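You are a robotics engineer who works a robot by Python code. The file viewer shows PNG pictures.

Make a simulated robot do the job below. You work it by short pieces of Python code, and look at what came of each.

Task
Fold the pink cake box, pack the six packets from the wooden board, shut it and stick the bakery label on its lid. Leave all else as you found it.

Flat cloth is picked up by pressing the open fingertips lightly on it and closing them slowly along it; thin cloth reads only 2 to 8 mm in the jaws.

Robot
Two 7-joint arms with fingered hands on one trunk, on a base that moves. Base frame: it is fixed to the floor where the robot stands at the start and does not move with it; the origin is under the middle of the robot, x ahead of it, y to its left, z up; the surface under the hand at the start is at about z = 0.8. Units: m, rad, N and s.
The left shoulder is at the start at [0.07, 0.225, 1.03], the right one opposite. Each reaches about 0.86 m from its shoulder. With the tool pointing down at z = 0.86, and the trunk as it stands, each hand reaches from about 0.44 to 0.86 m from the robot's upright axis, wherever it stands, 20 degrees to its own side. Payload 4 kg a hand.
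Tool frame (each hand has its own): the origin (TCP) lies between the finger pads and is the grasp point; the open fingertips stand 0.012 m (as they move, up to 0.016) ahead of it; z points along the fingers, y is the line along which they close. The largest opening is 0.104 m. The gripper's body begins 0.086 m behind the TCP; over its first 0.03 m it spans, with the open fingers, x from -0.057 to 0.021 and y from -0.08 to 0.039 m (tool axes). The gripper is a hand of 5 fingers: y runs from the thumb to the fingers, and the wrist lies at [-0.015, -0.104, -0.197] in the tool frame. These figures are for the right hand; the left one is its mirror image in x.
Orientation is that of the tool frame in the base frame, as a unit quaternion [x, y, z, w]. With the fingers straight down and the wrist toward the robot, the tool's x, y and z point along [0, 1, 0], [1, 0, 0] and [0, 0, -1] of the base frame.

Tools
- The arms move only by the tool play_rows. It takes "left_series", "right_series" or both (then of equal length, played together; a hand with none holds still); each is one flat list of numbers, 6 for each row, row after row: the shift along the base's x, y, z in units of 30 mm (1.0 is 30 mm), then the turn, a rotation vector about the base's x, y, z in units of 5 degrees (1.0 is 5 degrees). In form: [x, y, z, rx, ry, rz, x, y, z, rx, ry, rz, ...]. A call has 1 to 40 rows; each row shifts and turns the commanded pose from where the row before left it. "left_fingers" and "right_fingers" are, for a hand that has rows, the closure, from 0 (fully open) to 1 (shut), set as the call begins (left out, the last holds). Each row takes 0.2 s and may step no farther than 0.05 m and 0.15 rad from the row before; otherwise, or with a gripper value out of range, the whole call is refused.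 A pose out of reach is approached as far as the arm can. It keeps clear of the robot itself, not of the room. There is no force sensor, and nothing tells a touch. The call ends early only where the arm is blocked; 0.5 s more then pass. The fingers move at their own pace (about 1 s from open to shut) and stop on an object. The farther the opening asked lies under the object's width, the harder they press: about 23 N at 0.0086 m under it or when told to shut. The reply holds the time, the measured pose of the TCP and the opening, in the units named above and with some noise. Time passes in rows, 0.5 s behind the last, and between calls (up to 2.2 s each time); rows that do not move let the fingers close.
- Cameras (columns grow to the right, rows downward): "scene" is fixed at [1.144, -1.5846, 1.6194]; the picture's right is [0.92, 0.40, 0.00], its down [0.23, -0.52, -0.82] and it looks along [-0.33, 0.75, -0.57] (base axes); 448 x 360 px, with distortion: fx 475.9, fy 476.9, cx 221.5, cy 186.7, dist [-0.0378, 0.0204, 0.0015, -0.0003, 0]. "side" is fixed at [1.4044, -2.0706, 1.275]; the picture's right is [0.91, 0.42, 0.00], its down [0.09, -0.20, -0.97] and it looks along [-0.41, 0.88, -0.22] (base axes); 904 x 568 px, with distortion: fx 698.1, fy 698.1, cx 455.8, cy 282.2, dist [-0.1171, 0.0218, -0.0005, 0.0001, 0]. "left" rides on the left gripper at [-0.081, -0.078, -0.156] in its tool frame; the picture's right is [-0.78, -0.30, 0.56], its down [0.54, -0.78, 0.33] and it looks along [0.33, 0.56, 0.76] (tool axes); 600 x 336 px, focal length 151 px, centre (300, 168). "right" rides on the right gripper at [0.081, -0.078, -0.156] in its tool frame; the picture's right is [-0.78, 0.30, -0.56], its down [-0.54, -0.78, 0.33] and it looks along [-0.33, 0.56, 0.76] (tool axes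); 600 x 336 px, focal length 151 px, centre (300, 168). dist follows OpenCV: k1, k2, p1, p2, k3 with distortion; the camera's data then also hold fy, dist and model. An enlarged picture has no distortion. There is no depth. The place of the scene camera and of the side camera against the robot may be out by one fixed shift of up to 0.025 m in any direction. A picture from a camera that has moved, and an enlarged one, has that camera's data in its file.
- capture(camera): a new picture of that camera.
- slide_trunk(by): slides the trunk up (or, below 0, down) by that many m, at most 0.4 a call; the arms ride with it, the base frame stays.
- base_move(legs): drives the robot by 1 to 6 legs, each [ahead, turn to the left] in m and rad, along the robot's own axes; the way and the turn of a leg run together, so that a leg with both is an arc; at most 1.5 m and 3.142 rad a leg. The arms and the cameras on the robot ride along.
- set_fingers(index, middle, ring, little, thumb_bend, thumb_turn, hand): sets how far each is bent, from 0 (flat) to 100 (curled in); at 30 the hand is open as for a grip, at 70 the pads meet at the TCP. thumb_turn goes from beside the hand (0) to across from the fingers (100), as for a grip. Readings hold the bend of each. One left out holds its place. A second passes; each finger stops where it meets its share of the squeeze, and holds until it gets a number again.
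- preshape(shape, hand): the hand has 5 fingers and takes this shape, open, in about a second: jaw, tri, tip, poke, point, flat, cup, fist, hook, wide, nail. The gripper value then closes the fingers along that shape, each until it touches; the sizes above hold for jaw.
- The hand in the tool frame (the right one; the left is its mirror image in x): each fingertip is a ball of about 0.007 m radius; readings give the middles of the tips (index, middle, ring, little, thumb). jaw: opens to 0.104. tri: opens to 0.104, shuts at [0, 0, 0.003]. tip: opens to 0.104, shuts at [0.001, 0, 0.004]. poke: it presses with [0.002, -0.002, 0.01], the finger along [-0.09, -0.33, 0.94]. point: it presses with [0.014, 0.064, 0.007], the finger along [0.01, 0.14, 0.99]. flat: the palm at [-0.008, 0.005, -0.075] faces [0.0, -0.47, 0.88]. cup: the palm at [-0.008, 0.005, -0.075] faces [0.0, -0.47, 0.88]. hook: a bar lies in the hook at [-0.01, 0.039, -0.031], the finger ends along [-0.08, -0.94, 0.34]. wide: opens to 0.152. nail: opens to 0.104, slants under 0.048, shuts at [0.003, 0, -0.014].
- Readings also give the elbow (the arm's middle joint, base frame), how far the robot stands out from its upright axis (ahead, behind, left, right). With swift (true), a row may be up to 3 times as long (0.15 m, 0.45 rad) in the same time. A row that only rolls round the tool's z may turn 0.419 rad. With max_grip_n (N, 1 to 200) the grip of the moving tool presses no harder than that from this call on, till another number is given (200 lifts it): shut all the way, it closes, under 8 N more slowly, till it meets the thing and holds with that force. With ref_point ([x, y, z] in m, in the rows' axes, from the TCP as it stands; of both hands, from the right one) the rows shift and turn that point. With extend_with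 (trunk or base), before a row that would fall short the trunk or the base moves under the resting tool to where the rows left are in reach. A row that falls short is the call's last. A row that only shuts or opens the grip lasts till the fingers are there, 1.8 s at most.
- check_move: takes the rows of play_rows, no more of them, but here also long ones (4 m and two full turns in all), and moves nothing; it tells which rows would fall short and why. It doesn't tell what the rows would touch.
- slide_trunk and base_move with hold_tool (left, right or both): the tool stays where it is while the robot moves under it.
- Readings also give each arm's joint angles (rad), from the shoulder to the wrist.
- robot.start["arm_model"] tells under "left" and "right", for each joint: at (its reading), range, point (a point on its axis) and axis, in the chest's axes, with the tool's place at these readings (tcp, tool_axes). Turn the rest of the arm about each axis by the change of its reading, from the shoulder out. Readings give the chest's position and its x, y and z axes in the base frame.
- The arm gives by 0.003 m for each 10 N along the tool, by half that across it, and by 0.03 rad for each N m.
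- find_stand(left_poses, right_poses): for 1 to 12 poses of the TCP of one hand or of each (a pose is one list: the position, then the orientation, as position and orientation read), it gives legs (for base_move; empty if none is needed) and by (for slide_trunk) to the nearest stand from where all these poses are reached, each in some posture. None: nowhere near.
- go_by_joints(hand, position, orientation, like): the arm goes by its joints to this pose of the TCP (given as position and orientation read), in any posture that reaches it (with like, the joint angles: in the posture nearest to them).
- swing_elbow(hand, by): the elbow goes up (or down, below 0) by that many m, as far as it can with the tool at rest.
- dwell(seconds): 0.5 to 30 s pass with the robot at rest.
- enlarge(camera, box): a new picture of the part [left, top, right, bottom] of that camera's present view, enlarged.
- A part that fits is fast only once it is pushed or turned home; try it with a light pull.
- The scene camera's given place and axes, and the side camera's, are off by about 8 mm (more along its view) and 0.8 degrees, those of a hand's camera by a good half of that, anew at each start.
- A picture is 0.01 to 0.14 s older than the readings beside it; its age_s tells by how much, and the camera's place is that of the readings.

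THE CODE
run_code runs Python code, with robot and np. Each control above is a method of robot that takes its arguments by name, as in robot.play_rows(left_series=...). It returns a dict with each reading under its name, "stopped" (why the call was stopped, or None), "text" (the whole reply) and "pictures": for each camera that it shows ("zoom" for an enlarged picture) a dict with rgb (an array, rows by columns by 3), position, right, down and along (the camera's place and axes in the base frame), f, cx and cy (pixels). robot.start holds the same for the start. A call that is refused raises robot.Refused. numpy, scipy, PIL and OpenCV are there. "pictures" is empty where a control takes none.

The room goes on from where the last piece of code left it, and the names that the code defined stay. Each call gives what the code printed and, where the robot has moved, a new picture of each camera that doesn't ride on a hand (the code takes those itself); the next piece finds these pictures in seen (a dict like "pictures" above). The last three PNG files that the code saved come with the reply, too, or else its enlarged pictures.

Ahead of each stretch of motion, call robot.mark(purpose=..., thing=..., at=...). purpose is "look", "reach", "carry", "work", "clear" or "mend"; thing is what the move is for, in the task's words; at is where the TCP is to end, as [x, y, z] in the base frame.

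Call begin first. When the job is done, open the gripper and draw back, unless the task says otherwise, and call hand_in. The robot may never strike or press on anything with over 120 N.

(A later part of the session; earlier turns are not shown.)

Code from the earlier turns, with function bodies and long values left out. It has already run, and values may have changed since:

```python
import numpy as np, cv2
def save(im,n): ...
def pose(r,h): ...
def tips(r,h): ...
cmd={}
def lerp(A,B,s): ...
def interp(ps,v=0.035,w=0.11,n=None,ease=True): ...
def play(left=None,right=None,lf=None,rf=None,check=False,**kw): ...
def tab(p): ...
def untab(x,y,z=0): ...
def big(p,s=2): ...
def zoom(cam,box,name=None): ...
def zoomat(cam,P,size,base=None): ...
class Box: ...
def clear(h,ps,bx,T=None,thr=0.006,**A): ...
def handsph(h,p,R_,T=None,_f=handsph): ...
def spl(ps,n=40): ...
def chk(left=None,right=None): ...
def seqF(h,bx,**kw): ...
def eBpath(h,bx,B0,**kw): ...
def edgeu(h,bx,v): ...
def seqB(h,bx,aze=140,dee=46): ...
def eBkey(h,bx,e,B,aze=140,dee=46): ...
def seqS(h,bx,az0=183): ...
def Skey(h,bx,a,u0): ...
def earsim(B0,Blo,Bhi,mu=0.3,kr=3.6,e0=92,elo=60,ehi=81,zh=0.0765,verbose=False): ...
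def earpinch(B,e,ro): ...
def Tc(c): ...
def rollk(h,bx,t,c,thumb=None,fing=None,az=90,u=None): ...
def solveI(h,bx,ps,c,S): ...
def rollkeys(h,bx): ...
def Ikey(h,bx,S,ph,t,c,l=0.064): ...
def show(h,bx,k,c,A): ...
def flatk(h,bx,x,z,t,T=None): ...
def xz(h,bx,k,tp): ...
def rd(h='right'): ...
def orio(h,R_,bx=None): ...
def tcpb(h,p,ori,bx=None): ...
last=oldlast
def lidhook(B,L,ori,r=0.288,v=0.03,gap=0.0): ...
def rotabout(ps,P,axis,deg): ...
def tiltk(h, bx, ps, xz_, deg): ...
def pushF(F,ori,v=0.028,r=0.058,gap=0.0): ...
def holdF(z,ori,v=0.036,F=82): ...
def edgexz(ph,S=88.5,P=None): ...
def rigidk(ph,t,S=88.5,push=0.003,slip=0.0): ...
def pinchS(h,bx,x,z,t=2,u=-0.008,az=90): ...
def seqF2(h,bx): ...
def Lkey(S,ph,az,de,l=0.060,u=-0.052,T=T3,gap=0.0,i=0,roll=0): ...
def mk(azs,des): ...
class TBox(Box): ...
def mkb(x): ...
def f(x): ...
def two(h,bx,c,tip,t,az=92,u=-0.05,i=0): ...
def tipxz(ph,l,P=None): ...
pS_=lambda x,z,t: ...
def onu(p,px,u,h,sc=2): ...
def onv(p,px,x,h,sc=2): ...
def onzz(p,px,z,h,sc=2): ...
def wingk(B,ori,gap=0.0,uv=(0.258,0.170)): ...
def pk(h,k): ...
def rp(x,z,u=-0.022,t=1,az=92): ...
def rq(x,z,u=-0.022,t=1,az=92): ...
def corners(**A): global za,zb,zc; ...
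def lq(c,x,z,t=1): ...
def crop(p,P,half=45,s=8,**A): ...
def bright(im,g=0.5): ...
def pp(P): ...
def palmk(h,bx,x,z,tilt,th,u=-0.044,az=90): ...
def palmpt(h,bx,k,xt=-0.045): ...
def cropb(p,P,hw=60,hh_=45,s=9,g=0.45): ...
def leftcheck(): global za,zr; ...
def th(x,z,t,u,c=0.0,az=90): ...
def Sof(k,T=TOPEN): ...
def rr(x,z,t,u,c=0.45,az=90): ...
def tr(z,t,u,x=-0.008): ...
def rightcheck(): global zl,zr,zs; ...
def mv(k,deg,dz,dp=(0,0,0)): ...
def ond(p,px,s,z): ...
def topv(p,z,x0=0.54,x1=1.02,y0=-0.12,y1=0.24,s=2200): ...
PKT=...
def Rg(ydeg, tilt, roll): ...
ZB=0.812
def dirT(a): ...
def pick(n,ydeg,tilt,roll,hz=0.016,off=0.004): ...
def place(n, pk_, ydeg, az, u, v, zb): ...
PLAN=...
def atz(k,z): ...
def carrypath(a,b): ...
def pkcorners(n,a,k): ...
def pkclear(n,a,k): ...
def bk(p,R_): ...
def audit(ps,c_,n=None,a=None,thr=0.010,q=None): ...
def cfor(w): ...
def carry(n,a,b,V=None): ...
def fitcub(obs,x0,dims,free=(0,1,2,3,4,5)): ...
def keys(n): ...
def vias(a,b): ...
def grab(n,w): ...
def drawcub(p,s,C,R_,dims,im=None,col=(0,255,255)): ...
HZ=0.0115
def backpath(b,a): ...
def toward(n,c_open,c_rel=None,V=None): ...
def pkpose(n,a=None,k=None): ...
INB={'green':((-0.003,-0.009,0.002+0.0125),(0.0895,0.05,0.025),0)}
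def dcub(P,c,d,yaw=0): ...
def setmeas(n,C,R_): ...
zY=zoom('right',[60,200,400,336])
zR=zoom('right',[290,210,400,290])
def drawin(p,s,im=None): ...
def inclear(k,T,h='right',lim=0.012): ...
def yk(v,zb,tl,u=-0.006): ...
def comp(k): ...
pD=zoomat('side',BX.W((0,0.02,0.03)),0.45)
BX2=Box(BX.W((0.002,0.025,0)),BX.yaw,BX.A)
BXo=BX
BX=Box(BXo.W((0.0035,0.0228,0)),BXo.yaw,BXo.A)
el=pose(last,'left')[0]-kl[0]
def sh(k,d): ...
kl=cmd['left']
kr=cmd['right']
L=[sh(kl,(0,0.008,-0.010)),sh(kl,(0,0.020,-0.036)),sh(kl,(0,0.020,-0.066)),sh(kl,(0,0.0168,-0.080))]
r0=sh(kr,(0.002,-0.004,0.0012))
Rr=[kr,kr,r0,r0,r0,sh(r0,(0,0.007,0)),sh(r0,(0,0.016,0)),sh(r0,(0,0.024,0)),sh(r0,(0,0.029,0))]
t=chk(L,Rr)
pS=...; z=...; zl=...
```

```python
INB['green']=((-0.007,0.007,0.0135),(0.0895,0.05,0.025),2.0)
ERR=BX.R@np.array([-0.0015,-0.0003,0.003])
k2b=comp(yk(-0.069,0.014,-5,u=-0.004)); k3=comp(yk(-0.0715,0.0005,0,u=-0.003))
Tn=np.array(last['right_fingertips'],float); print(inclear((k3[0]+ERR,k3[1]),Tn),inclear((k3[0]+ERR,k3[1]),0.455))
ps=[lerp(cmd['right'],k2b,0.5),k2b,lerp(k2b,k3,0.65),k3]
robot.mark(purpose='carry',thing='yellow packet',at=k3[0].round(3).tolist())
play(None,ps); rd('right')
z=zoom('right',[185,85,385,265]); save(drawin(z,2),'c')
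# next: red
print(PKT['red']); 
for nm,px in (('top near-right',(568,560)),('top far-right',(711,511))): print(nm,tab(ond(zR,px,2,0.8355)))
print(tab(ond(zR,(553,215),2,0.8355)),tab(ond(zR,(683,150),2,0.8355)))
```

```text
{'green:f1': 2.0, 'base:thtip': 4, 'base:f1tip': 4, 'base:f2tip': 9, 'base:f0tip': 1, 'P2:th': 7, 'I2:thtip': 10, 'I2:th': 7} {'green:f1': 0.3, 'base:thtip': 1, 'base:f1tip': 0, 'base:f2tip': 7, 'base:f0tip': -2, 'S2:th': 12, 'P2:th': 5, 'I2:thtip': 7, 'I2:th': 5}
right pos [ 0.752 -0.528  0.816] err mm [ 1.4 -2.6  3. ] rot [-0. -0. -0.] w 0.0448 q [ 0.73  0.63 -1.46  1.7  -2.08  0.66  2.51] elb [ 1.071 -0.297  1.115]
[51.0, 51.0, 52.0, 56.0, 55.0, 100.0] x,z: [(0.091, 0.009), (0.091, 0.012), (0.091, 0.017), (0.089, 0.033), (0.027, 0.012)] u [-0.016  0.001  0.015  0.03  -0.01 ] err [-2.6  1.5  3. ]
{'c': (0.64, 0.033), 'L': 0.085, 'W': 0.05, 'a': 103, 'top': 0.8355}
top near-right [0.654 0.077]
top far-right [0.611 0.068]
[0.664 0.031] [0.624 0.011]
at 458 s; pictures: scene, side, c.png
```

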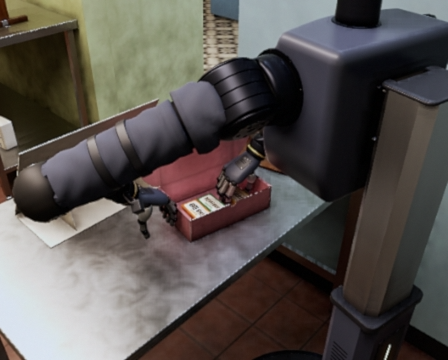

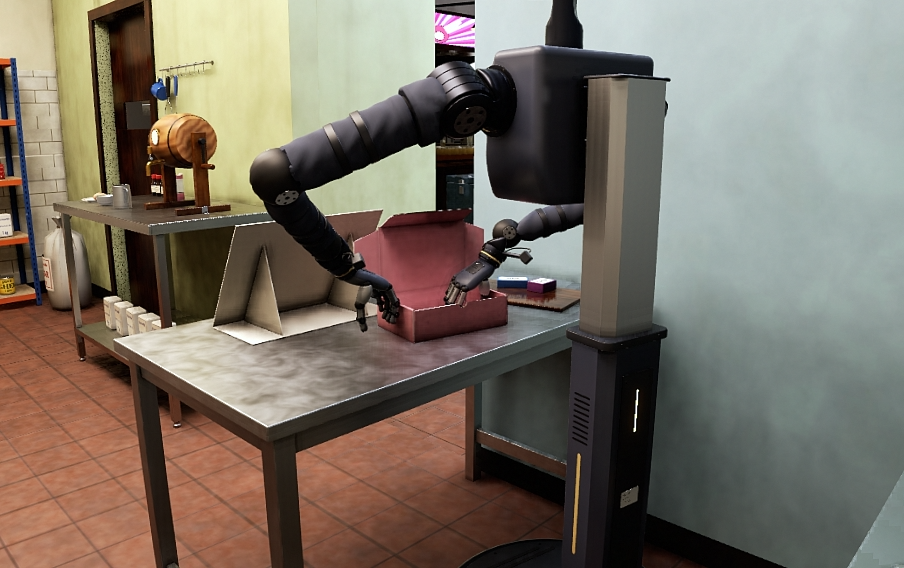

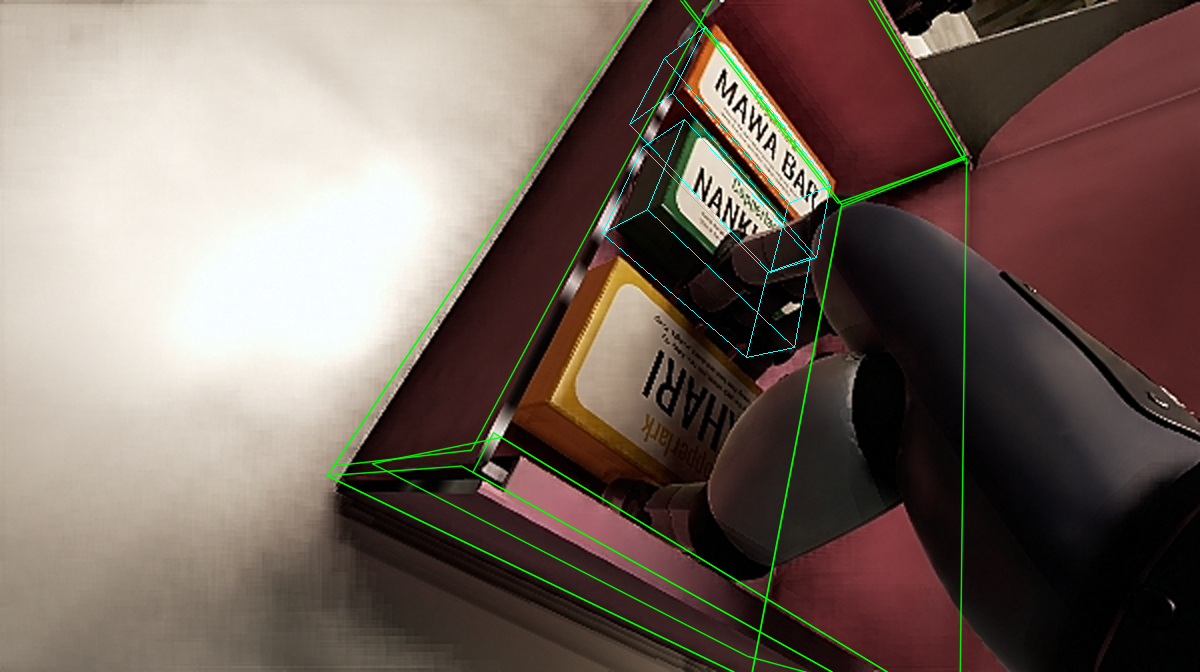

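```python
INB['yellow']=((-0.004,-0.0705,0.0135),(0.101,0.052,0.025),0)
PKT['red'].update(c=(0.6417,0.031),W=0.045,a=102.5)
PLAN['red']=(192.5,3,10,90,0.064,0.027,0.004)
a,b2=keys('red'); b=cmd['right']
print(set(handsph('right',*a,Tc(0.3))[2]))
V=backpath(b,a); print([BX.loc(k[0]).round(3).tolist() for k in V])
ps=toward('red',0.3,0.45,V)
print(audit(spl(V,70)[::2],0.3,thr=0.03))
print(inclear(b2,0.58),inclear(b2,0.5))
```

```text
{'f3tip', 'thtip', 'palm', 'f1tip', 'th', 'f2tip', 'cam', 'f0', 'f2', 'f3', 'wrist', 'f0tip', 'f1'}
[[-0.008, -0.074, 0.011], [-0.008, -0.074, 0.05], [-0.018, -0.076, 0.094], [-0.034, -0.15, 0.106], [-0.005, -0.25, 0.105], [0.1, -0.3, 0.098], [0.253, -0.307, 0.078], [0.283, -0.295, 0.052], [0.283, -0.295, 0.022]]
19 every row is in reach {'P2:th': 6, 'I2:thtip': 7, 'I2:th': 5, 'P2:thtip': 8}
{'S2:thtip': 6, 'S2:th': 8, 'P2:th': 2, 'I2:thtip': 0, 'I2:th': 2, 'P2:thtip': 1, 'T:wrist': 25, 'S2:f1tip': 19, 'S2:f2tip': 25, 'S2:f0tip': 17, 'P2:f1tip': 19, 'P2:f2tip': 25, 'P2:f0tip': 17, 'I2:f1tip': 19, 'I2:f2tip': 26, 'I2:f0tip': 17}
{'green:thtip': 0.3, 'orange:thtip': -1.3, 'P1:f2': 10, 'P1:f1': 6, 'I1:f2': 10, 'I1:f1': 6} {'green:thtip': -0.6, 'orange:thtip': -0.2, 'S1:f1': 10, 'P1:f2': 8, 'P1:f1': 4, 'I1:f1tip': 12, 'I1:f2': 8, 'I1:f1': 4}
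at 458 s; pictures: scene, side
```

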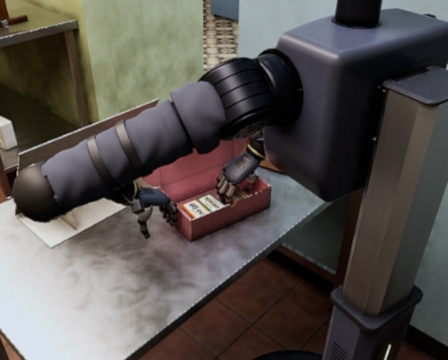

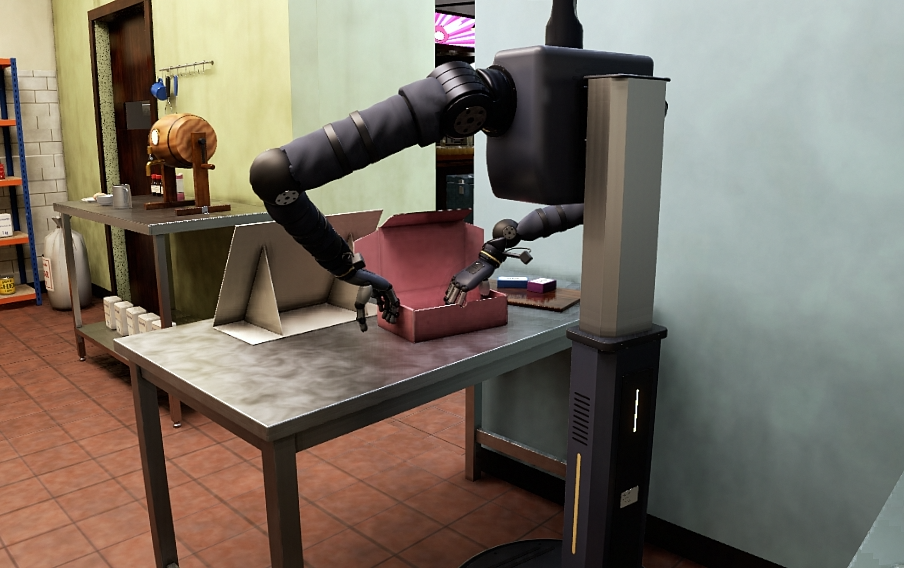

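```python
robot.mark(purpose='clear',thing='yellow packet',at=ps[2][0].round(3).tolist())
play(None,[cmd['right']],rf=0.45); rd('right'); w=last['right_gripper_width']
if w>0.053:
    play(None,ps[:3])
    robot.mark(purpose='reach',thing='red packet',at=a[0].round(3).tolist())
    play(None,ps[3:],rf=0.3); rd('right')
pS=zoomat('scene',BX.W((0,0,0.03)),0.45); save(drawin(pS,2.5),'b')
z=zoom('right',[215,105,385,245]); im=drawcub(z,2,*pkpose('red')); save(im,'c')
```

```text
right pos [ 0.751 -0.526  0.816] err mm [ 0.3 -1.2  2.9] rot [-0. -0. -0.] w 0.0584 q [ 0.73  0.64 -1.46  1.7  -2.08  0.66  2.51] elb [ 1.071 -0.297  1.115]
[47.0, 48.0, 48.0, 48.0, 48.0, 100.0] x,z: [(0.097, 0.008), (0.095, 0.012), (0.096, 0.019), (0.098, 0.033), (0.022, 0.013)] u [-0.013  0.003  0.018  0.031 -0.008] err [-0.9  0.9  2.9]
right pos [ 0.767 -0.525  0.902] err mm [1.7 0.6 3.3] rot [ 0.2 -0.2  0.1] w 0.0576 q [ 0.83  0.75 -1.41  1.98 -2.1   0.82  2.68] elb [ 1.085 -0.271  1.149]
right pos [ 0.617 -0.186  0.825] err mm [ 1.3 -0.4  1.3] rot [ 0.1 -0.1  0.1] w 0.0736 q [ 0.77  0.38 -0.74  0.78 -2.34  0.62  2.79] elb [ 1.001 -0.338  1.108]
[42.0, 42.0, 42.0, 43.0, 42.0, 99.0] x,z: [(-0.139, 0.021), (-0.154, 0.024), (-0.168, 0.031), (-0.18, 0.046), (-0.183, 0.018)] u [0.318 0.327 0.332 0.339 0.24 ] err [-1.3 -0.3  1.3]
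at 465 s; pictures: scene, side, b.png, c.png
```

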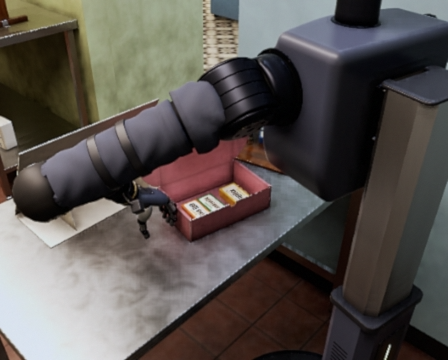

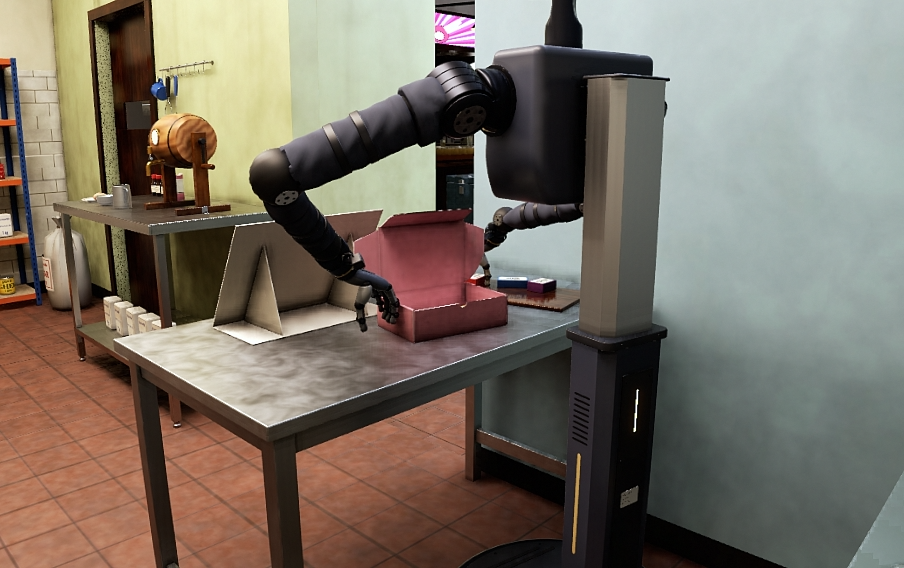

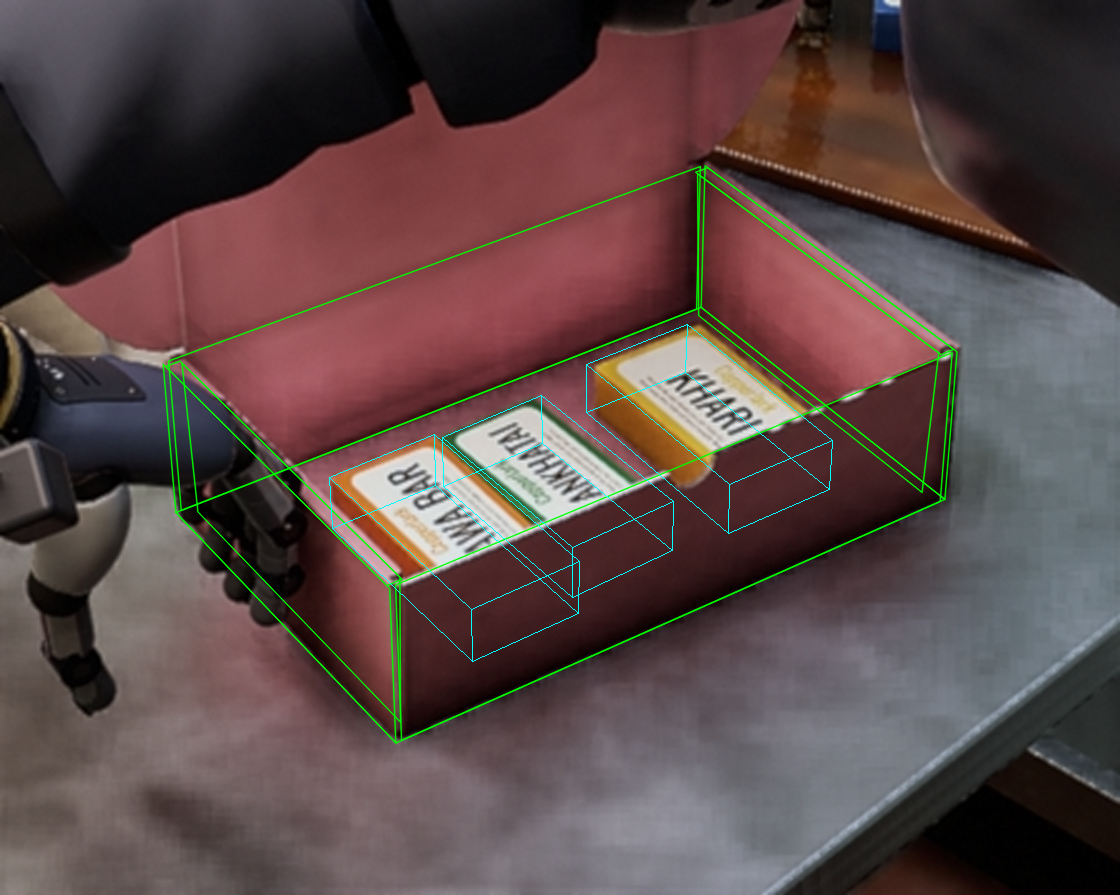

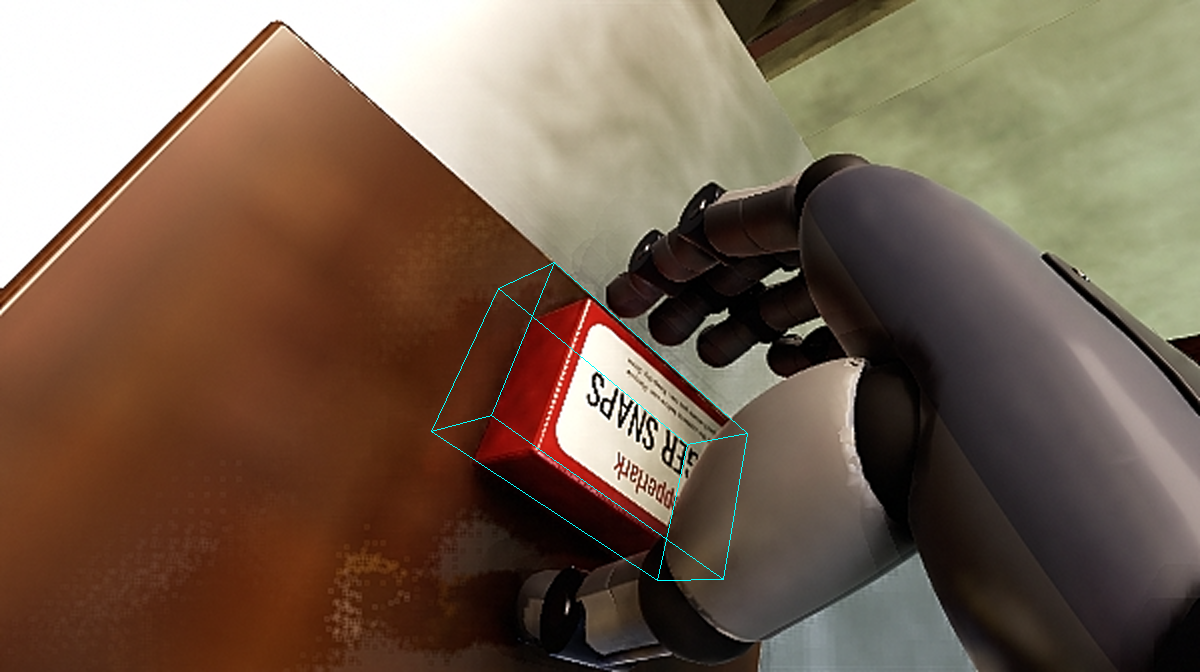

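```python
INB['yellow']=((-0.005,-0.074,0.0135),(0.101,0.052,0.025),0); INB['green']=((-0.007,0.009,0.0135),(0.0895,0.05,0.025),1.0)
for nm,px in (('a',(589,299)),('b',(535,449))): print(nm,tab(ond(z,px,2,0.8355)))
print(tab(ond(z,(475,460),2,0.812)))
print(grab('red',0.044))
z=zoom('right',[215,105,385,245]); save(big(z,2),'c')
```

```text
a [ 0.628 -0.002]
b [0.67  0.008]
[0.67  0.008]
right pos [ 0.618 -0.186  0.826] err mm [ 2.5 -0.2  2.9] rot [ 0.1 -0.3  0.1] w 0.0374 q [ 0.77  0.38 -0.74  0.78 -2.34  0.62  2.8 ] elb [ 1.003 -0.336  1.105]
[57.0, 57.0, 57.0, 61.0, 55.0, 100.0] x,z: [(-0.148, 0.021), (-0.164, 0.024), (-0.179, 0.03), (-0.191, 0.046), (-0.176, 0.02)] u [0.301 0.307 0.315 0.316 0.254] err [-2.2 -1.1  2.9]
0.0374
at 466 s; pictures: scene, side, c.png
```

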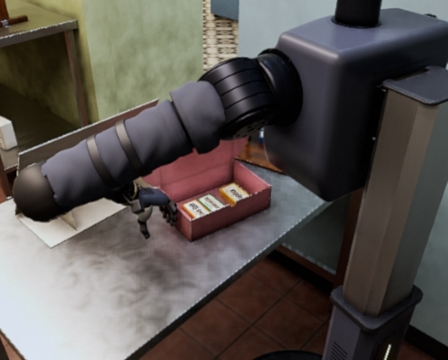

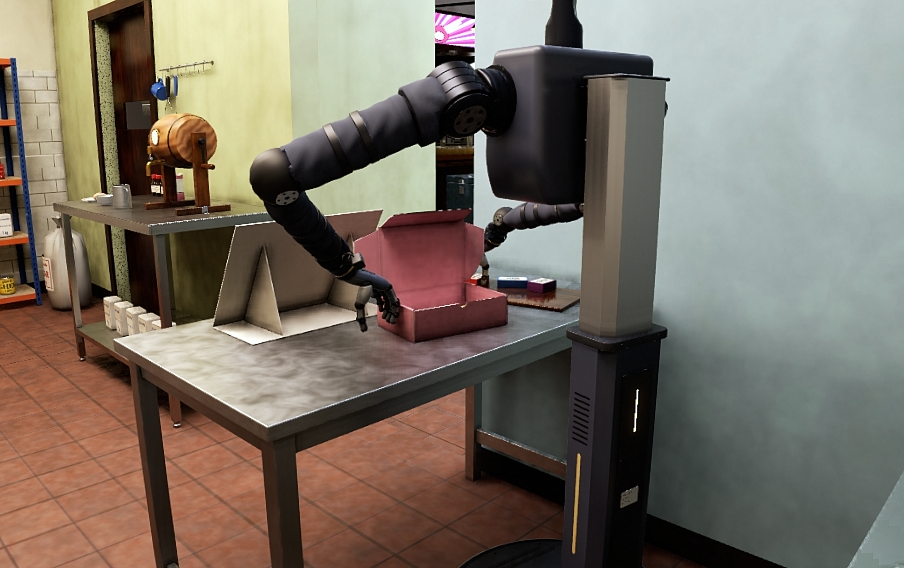

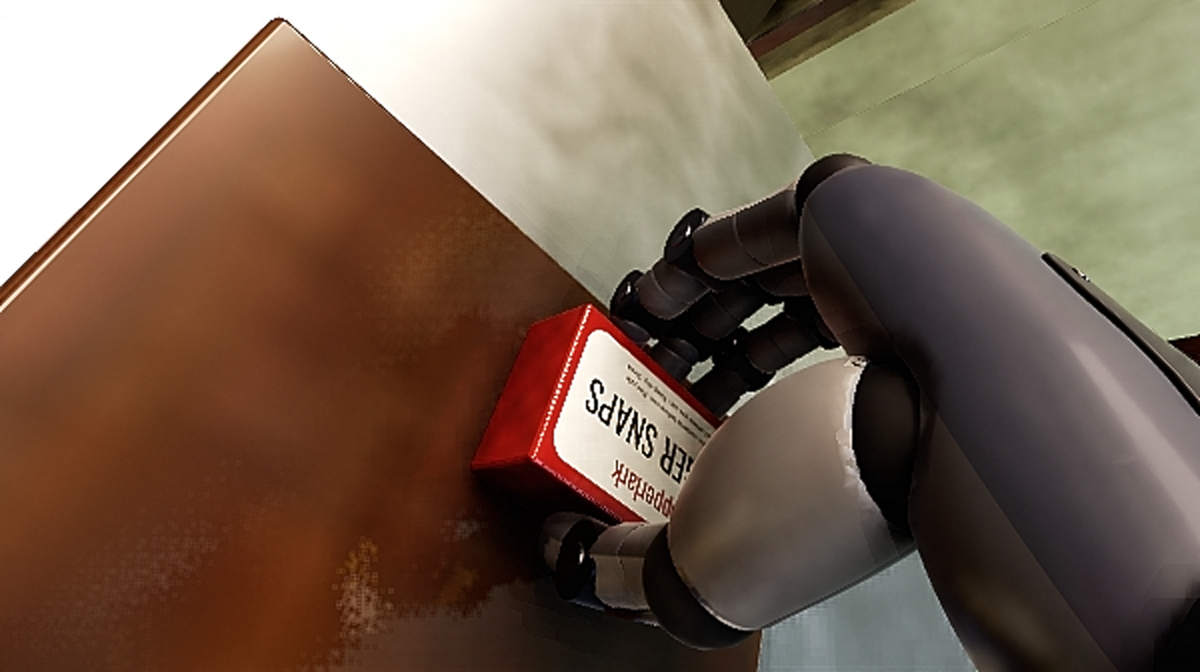

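```python
PKT['red'].update(L=0.0715,W=0.043); dims=(0.0715,0.043,0.0235)
C,R_=fitcub([(z,2,(589,305),(-1,1,1)),(z,2,(532,458),(-1,-1,1)),(z,2,(470,468),(-1,-1,-1)),(z,2,(531,326),(-1,1,-1))],[0.64,0.038,0.8238,102,0,0],dims,free=(0,1,3))
save(drawcub(z,2,C,R_,dims),'a'); setmeas('red',C,R_)
am=pose(last,'right'); Tn=np.array(last['right_fingertips'],float)
ERR=BX.R@np.array([-0.0025,0.0013,0.0033])
for v in (0.064,0.068):
    b=place('red',am,PKT['red']['a']+90,90,-0.008,v,0.0265); print(v,BX.loc(b[0]).round(4),inclear(b,Tn),inclear(b,0.52))
b=comp(place('red',am,PKT['red']['a']+90,90,-0.008,0.066,0.0265)); a=cmd['right']
V=vias(a,b); V[-2]=sh(V[-2],(-0.006,0,0.004)); print([BX.loc(k[0]).round(3).tolist() for k in V])
S_=spl([a]+V+[b],70); print(audit(S_[::2],0.58,'red',am)); print(chk(None,interp(S_,v=0.036,w=0.13)))
# distance between the two hands at the end
Pl,rl,_=handsph('left',*pose(last,'left')); Pr,rr,_=handsph('right',*b,Tn); print((np.linalg.norm(Pl[:,None]-Pr[None],axis=2)-rl[:,None]-rr[None]).min())
```

```text
[  0.644   0.039   0.824 102.439   0.      0.   ] [0.5 0.8 0.4 0.9]
0.064 [-0.019  0.065  0.041] {'green:thtip': 3.2, 'orange:thtip': 2.1, 'S1:f1': 12, 'P1:f2': 10, 'P1:f1': 6, 'I1:f2': 10, 'I1:f1': 6} {'green:thtip': 1.0, 'orange:thtip': 0.3, 'S1:f1': 10, 'P1:f2': 7, 'P1:f1': 4, 'I1:f1tip': 12, 'I1:f2': 7, 'I1:f1': 3}
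0.068 [-0.019  0.069  0.041] {'green:thtip': 4.5, 'orange:thtip': 2.1, 'S1:f1': 8, 'P1:f2': 6, 'P1:f1': 2, 'I1:f2': 6, 'I1:f1': 2} {'green:thtip': 1.6, 'orange:thtip': -0.0, 'S1:f2': 10, 'S1:f1': 6, 'P1:f2': 3, 'P1:f1': 0, 'I1:f1tip': 8, 'I1:f2tip': 9, 'I1:f2': 3, 'I1:f1': -1}
[[0.283, -0.295, 0.044], [0.253, -0.307, 0.078], [0.1, -0.3, 0.098], [-0.005, -0.25, 0.105], [-0.034, -0.15, 0.106], [-0.034, -0.06, 0.103], [-0.033, 0.064, 0.084], [-0.017, 0.066, 0.054]]
{'P1:f1': 5, 'I1:f1': 5}
every row is in reach
0.01010746802824235
at 466 s; pictures: scene, side, a.png
```

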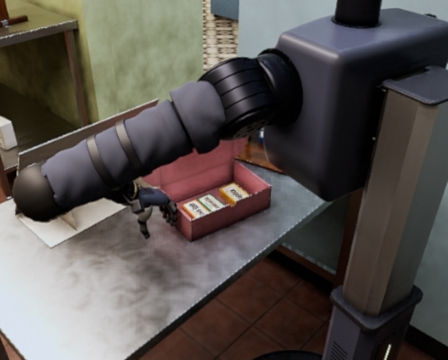

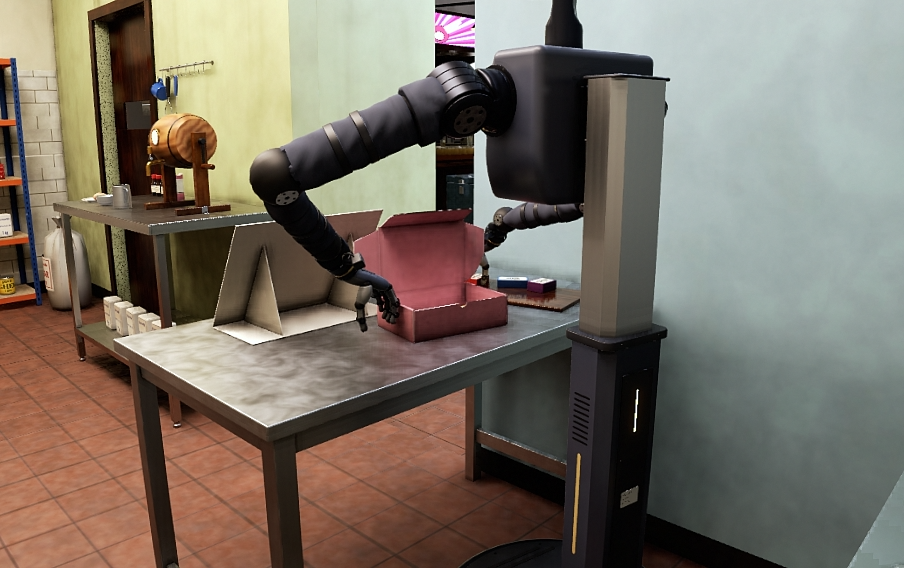

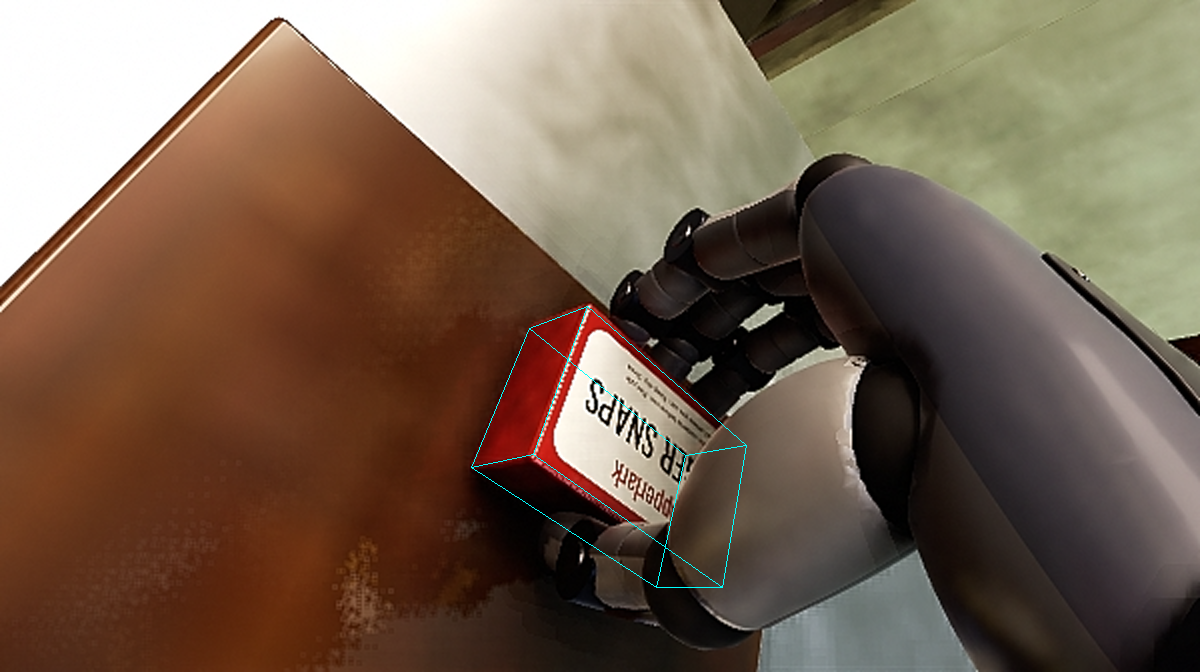

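```python
b=comp(place('red',am,PKT['red']['a']+90,90,-0.008,0.062,0.0265)); lb=BX.loc(b[0])
V=vias(a,b)[:-3]+[bk((-0.034,-0.075,0.101),b[1]),bk((-0.027,0.02,0.080),b[1]),bk((lb[0]-0.002,lb[1]-0.003,0.058),b[1])]
S_=spl([a]+V+[b],70); print(audit(S_[::2],0.58,'red',am))
ok=carry('red',a,b,V)
INB['red']=((-0.008,0.062,0.0385),(0.0715,0.043,0.0235),0)
pS=zoomat('scene',BX.W((0,0,0.03)),0.45); save(drawin(pS,2.5),'b')
z=zoom('right',[185,85,385,265]); save(drawin(z,2),'c')
```

```text
{'arm:T': 24}
right pos [ 0.689 -0.646  0.844] err mm [1.7 0.  4.7] rot [-0.3 -0.2 -0.2] w 0.0344 q [ 0.48  0.26 -1.11  1.62 -2.36  0.94  2.51] elb [ 1.036 -0.407  1.037]
[58.0, 57.0, 57.0, 63.0, 55.0, 100.0] x,z: [(0.217, 0.039), (0.217, 0.042), (0.217, 0.049), (0.211, 0.063), (0.163, 0.038)] u [-0.023 -0.006  0.008  0.022 -0.017] err [-1.5 -0.9  4.7]
at 471 s; pictures: scene, side, b.png, c.png
```

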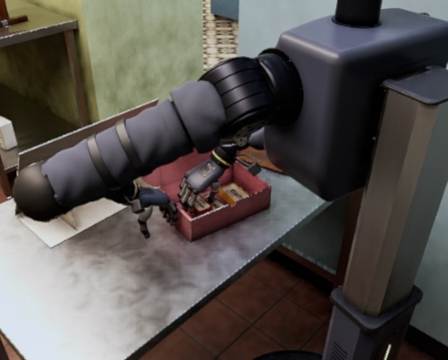

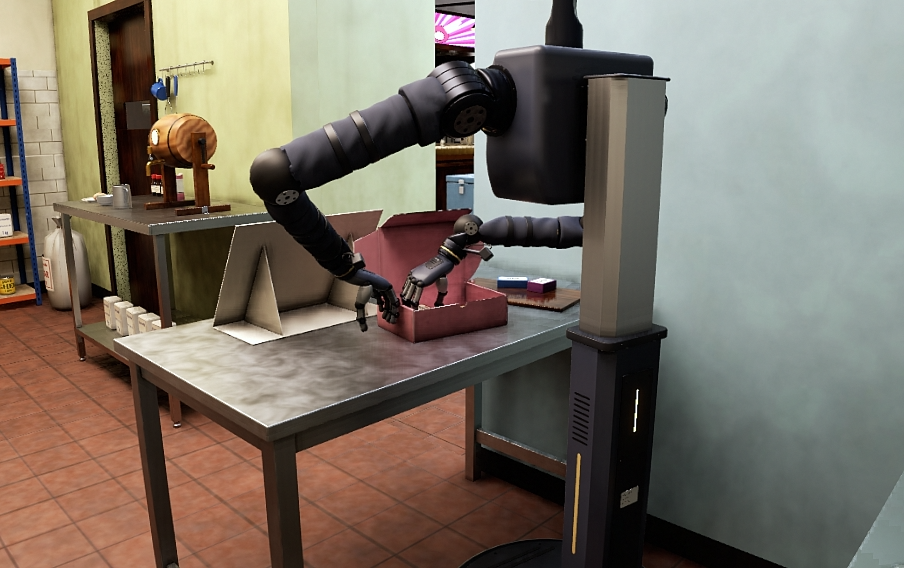

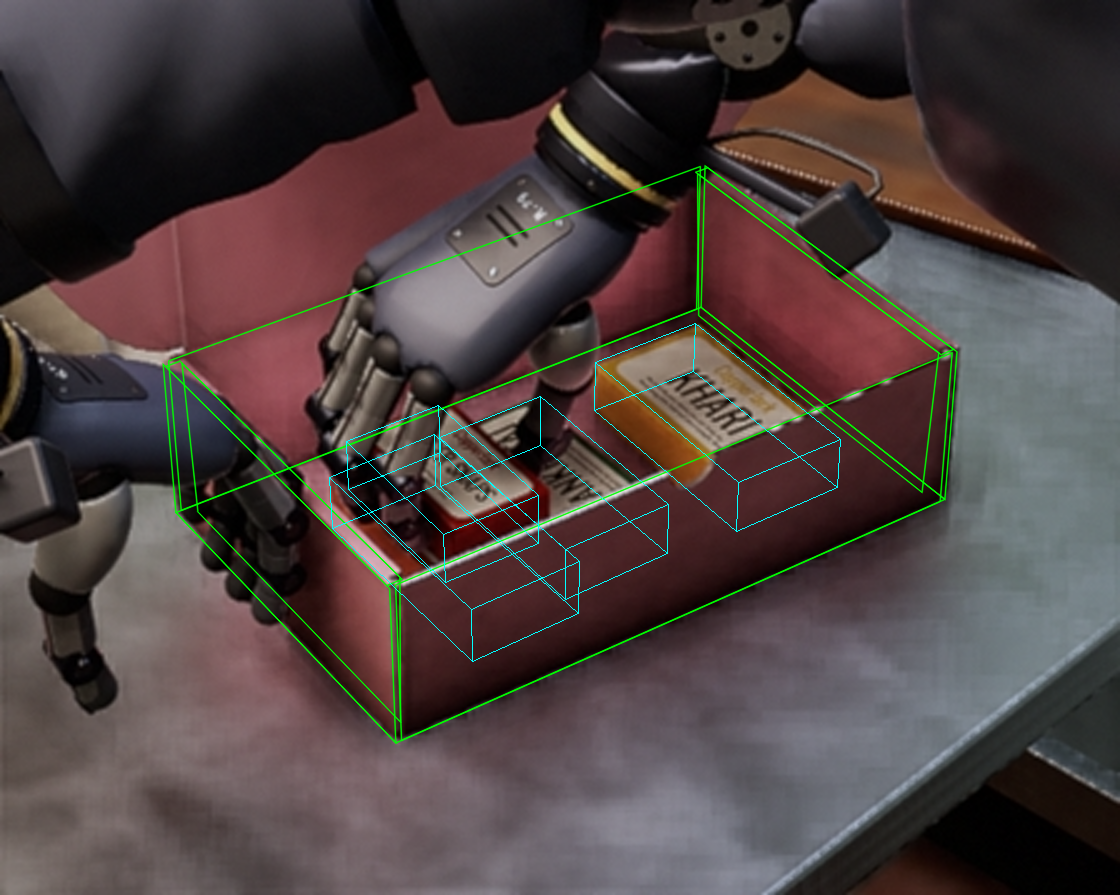

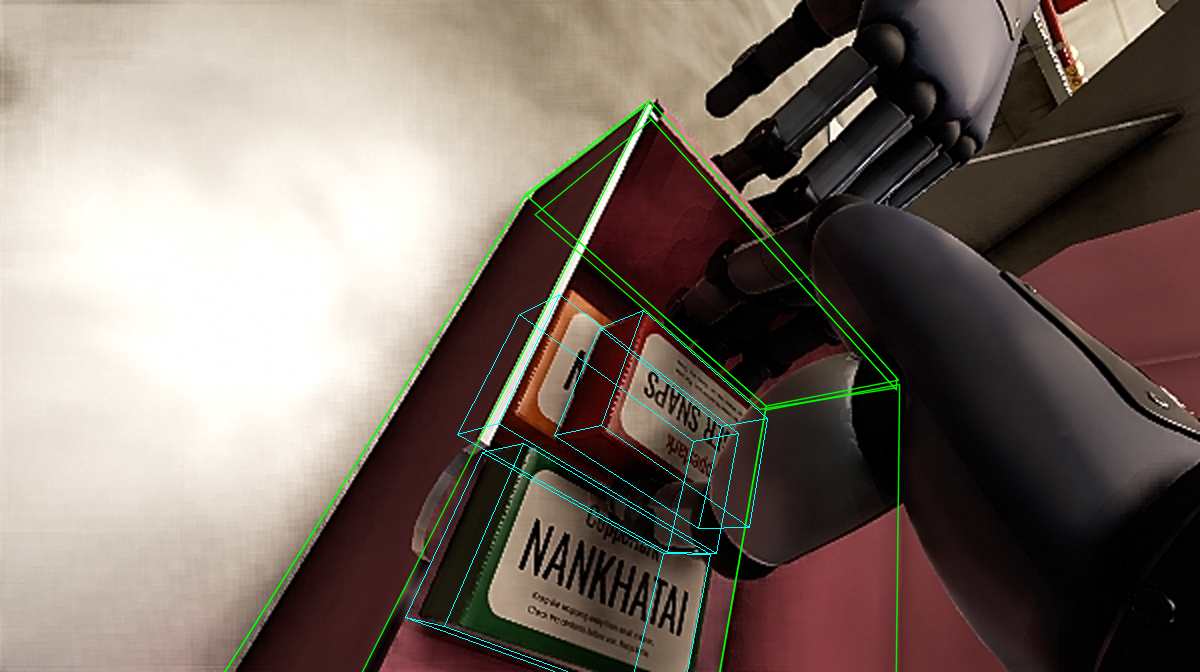

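```python
for nm,px,zz in (('p1',(208,386),0.839),('p2',(587,402),0.839),('p3',(45,668),0.839),('p4',(508,668),0.839),('pb1',(240,355),0.812),('pb2',(557,380),0.812),('b1',(610,548),0.8345),('b2',(927,475),0.8345),('b3',(884,333),0.8345),('b4',(573,513),0.812)):
    print(nm,np.round(tab(ond(zY,px,2,zz)),4))
for n in ('purple','blue'):
    K=PKT[n]; print(n,[np.round(np.array(K['c'])+np.array(tab(untab(0,0,0)+dirT(K['a'])*K['L']/2*i+dirT(K['a']+90)*K['W']/2*j))[:2],4).tolist() for i in(-1,1) for j in(-1,1)])
pD2=zoomat('side',np.array(untab(0.78,0.1,0.83)),0.3); im=drawcub(pD2,1.3,*pkpose('purple')); im=drawcub(pD2,1.3,*pkpose('blue'),im=im); save(im,'a')
```

```text
p1 [0.861 0.079]
p2 [0.806 0.075]
p3 [0.859 0.109]
p4 [0.803 0.115]
pb1 [0.86  0.079]
pb2 [0.804 0.075]
b1 [0.789 0.1  ]
b2 [0.689 0.083]
b3 [0.719 0.046]
b4 [0.789 0.101]
purple [[0.857, 0.0824], [0.804, 0.0801], [0.854, 0.1519], [0.801, 0.1496]]
blue [[0.7188, 0.0451], [0.6887, 0.0838], [0.7893, 0.1002], [0.7592, 0.1389]]
at 471 s; pictures: a.png
```

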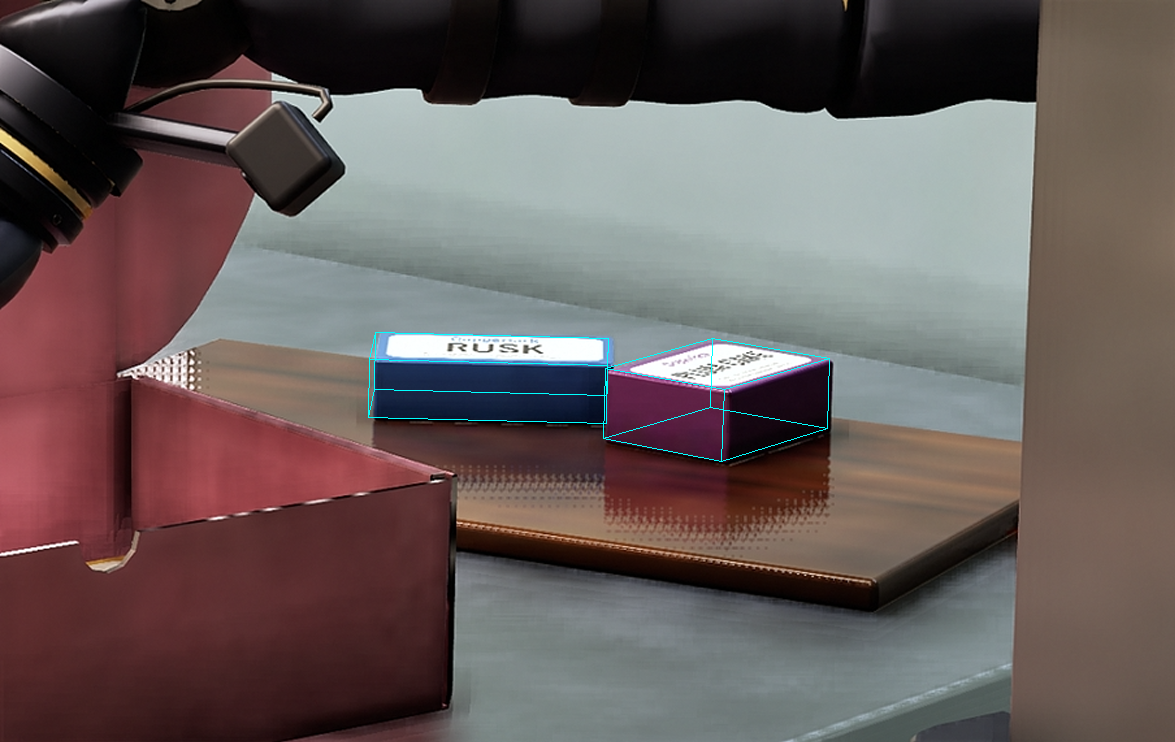

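```python
PKT['purple'].update(c=(0.831,0.1135),L=0.073,W=0.0555,a=94)
PLAN['purple']=(274,-1,10,90,-0.030,0.026,0.007); PLAN['blue']=(218,0,18,90,-0.035,0.026,0.006)
def keys2(n,u):
    yd,t,ro,az,v,zb,off=PLAN[n]; a=pick(n,yd,t,ro,HZ,off); return a,place(n,a,yd,az,u,v,zb)
for n,u,c1,c2 in (('purple',-0.032,0.30,0.22),('blue',0.024,0.14,0.06)):
    a,b=keys2(n,u); T=a[0]+Tc(c1)@a[1].T; print(n,'tips z',(T[:,2]-ZB).round(4))
    for v in (-0.025,-0.035,-0.045):
        PLAN[n]=PLAN[n][:4]+(v,)+PLAN[n][5:]; a,b=keys2(n,u); print(v,inclear(b,c1),inclear(b,c2), audit([b],c1))
a,_=keys('purple'); b=cmd['right']; V=backpath(b,a); print([BX.loc(k[0]).round(3).tolist() for k in V]); ps=toward('purple',0.1,0.1,V)
```

```text
purple tips z [0.004 0.006 0.013 0.032 0.007]
-0.025 {'green:f0tip': -3.1, 'orange:f0tip': 9.4, 'yellow:thtip': 0.4, 'red:f1': 3.0} {'green:f0tip': -2.7, 'orange:f0tip': 5.4, 'yellow:thtip': 1.0, 'red:f1': 0.8} {}
-0.035 {'green:f0tip': -3.1, 'yellow:thtip': 0.4} {'green:f0tip': -2.7, 'yellow:thtip': 1.0, 'red:f1': 9.8} {}
-0.045 {'green:f0tip': -3.1, 'yellow:thtip': 0.4} {'green:f0tip': -2.7, 'yellow:thtip': 1.0} {}
blue tips z [0.005 0.009 0.018 0.04  0.008]
-0.025 {'green:f0tip': -1.8, 'orange:f0tip': 2.7, 'yellow:thtip': 1.0, 'red:f1tip': -0.4} {'green:f0tip': -1.0, 'orange:f0tip': -0.2, 'yellow:thtip': 1.8, 'red:f1tip': -4.0} {}
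-0.035 {'green:f0tip': -1.8, 'yellow:thtip': 1.0, 'red:f1': 8.4} {'green:f0tip': -1.0, 'orange:f0tip': 8.4, 'yellow:thtip': 1.8, 'red:f1tip': 6.0} {}
-0.045 {'green:f0tip': -1.8, 'yellow:thtip': 1.0} {'green:f0tip': -1.0, 'yellow:thtip': 2.0} {}
[[-0.017, 0.062, 0.038], [-0.017, 0.062, 0.054], [-0.027, 0.06, 0.08], [-0.034, -0.06, 0.103], [-0.034, -0.15, 0.106], [-0.005, -0.27, 0.104], [0.095, -0.39, 0.08], [0.11, -0.42, 0.052], [0.11, -0.42, 0.022]]
19 every row is in reach {'S1:f1tip': 2, 'S1:f2tip': 5, 'S1:f2': 4, 'S1:f0tip': 9, 'S1:f1': -1, 'P1:f3tip': 7, 'P1:f0': 5, 'P1:f2': 0, 'P1:f1': -7, 'I1:f3tip': 5, 'I1:f1tip': -4, 'I1:f2tip': -2, 'I1:f0': 5, 'I1:f2': -2, 'I1:f0tip': 2, 'I1:f1': -7, 'P1:f1tip': -2, 'P1:f2tip': -2, 'P1:f0tip': 3, 'arm:T': 23}
at 471 s; pictures: scene, side
```

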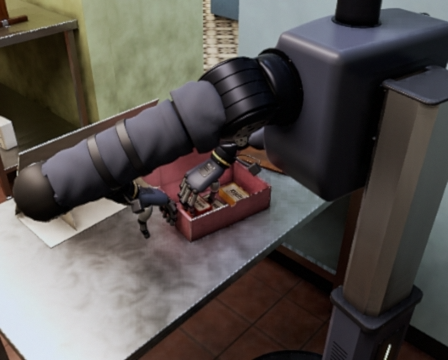

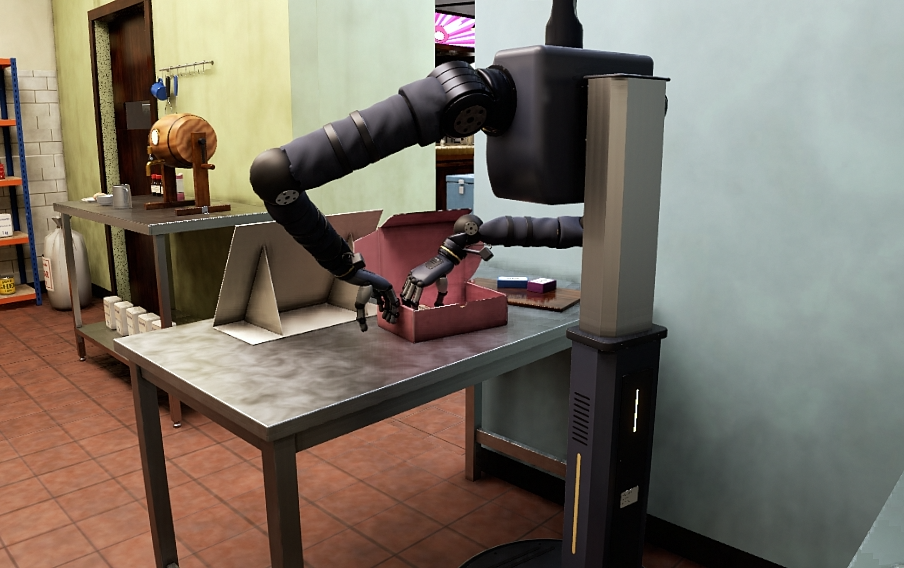

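```python
HZ=0.013; PLAN['purple']=(274,1,10,90,-0.036,0.026,0.007)
a,_=keys('purple'); b=cmd['right']
V=backpath(b,a); V[2]=sh(V[2],(0,-0.012,0.004)); ps=toward('purple',0.1,0.5,V)
print(audit(ps[3:],0.1,thr=0.015))
if ps:
    robot.mark(purpose='clear',thing='red packet',at=ps[2][0].round(3).tolist())
    play(None,[cmd['right']],rf=0.51); rd('right'); w=last['right_gripper_width']
    if w>0.046:
        play(None,ps[:3])
        robot.mark(purpose='reach',thing='purple packet',at=a[0].round(3).tolist())
        play(None,ps[3:],rf=0.1); rd('right')
pS=zoomat('scene',BX.W((0,0,0.03)),0.45); save(drawin(pS,2.5),'b')
z=zoom('right',[215,105,385,245]); im=drawcub(z,2,*pkpose('purple')); save(im,'c')
```

```text
19 every row is in reach {'P1:f2': 10, 'P1:f1': 5, 'I1:f2': 10, 'I1:f1': 5, 'arm:T': 23}
{}
right pos [ 0.69  -0.646  0.842] err mm [ 2.5 -0.4  2.8] rot [-0.2 -0.3 -0.2] w 0.0524 q [ 0.48  0.26 -1.11  1.62 -2.36  0.94  2.51] elb [ 1.038 -0.411  1.035]
[50.0, 50.0, 51.0, 51.0, 50.0, 100.0] x,z: [(0.226, 0.038), (0.227, 0.04), (0.226, 0.047), (0.228, 0.061), (0.157, 0.036)] u [-0.024 -0.007  0.007  0.021 -0.018] err [-2.4 -1.   2.8]
right pos [ 0.729 -0.612  0.901] err mm [1.2 0.1 4.1] rot [-0.2 -0.3 -0.2] w 0.0517 q [ 0.49  0.42 -1.05  1.9  -2.31  1.07  2.59] elb [ 1.066 -0.368  1.055]
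right pos [ 0.828 -0.17   0.826] err mm [-1.1 -2.2  0.6] rot [ 0.   0.1 -0.1] w 0.0941 q [ 0.79  0.69 -0.84  0.62 -1.39  1.44  0.86] elb [ 1.072 -0.278  1.141]
[34.0, 34.0, 34.0, 34.0, 33.0, 98.0] x,z: [(-0.235, 0.02), (-0.231, 0.023), (-0.226, 0.03), (-0.224, 0.049), (-0.338, 0.02)] u [0.09  0.106 0.121 0.133 0.125] err [-0.2  2.4  0.6]
at 478 s; pictures: scene, side, b.png, c.png
```

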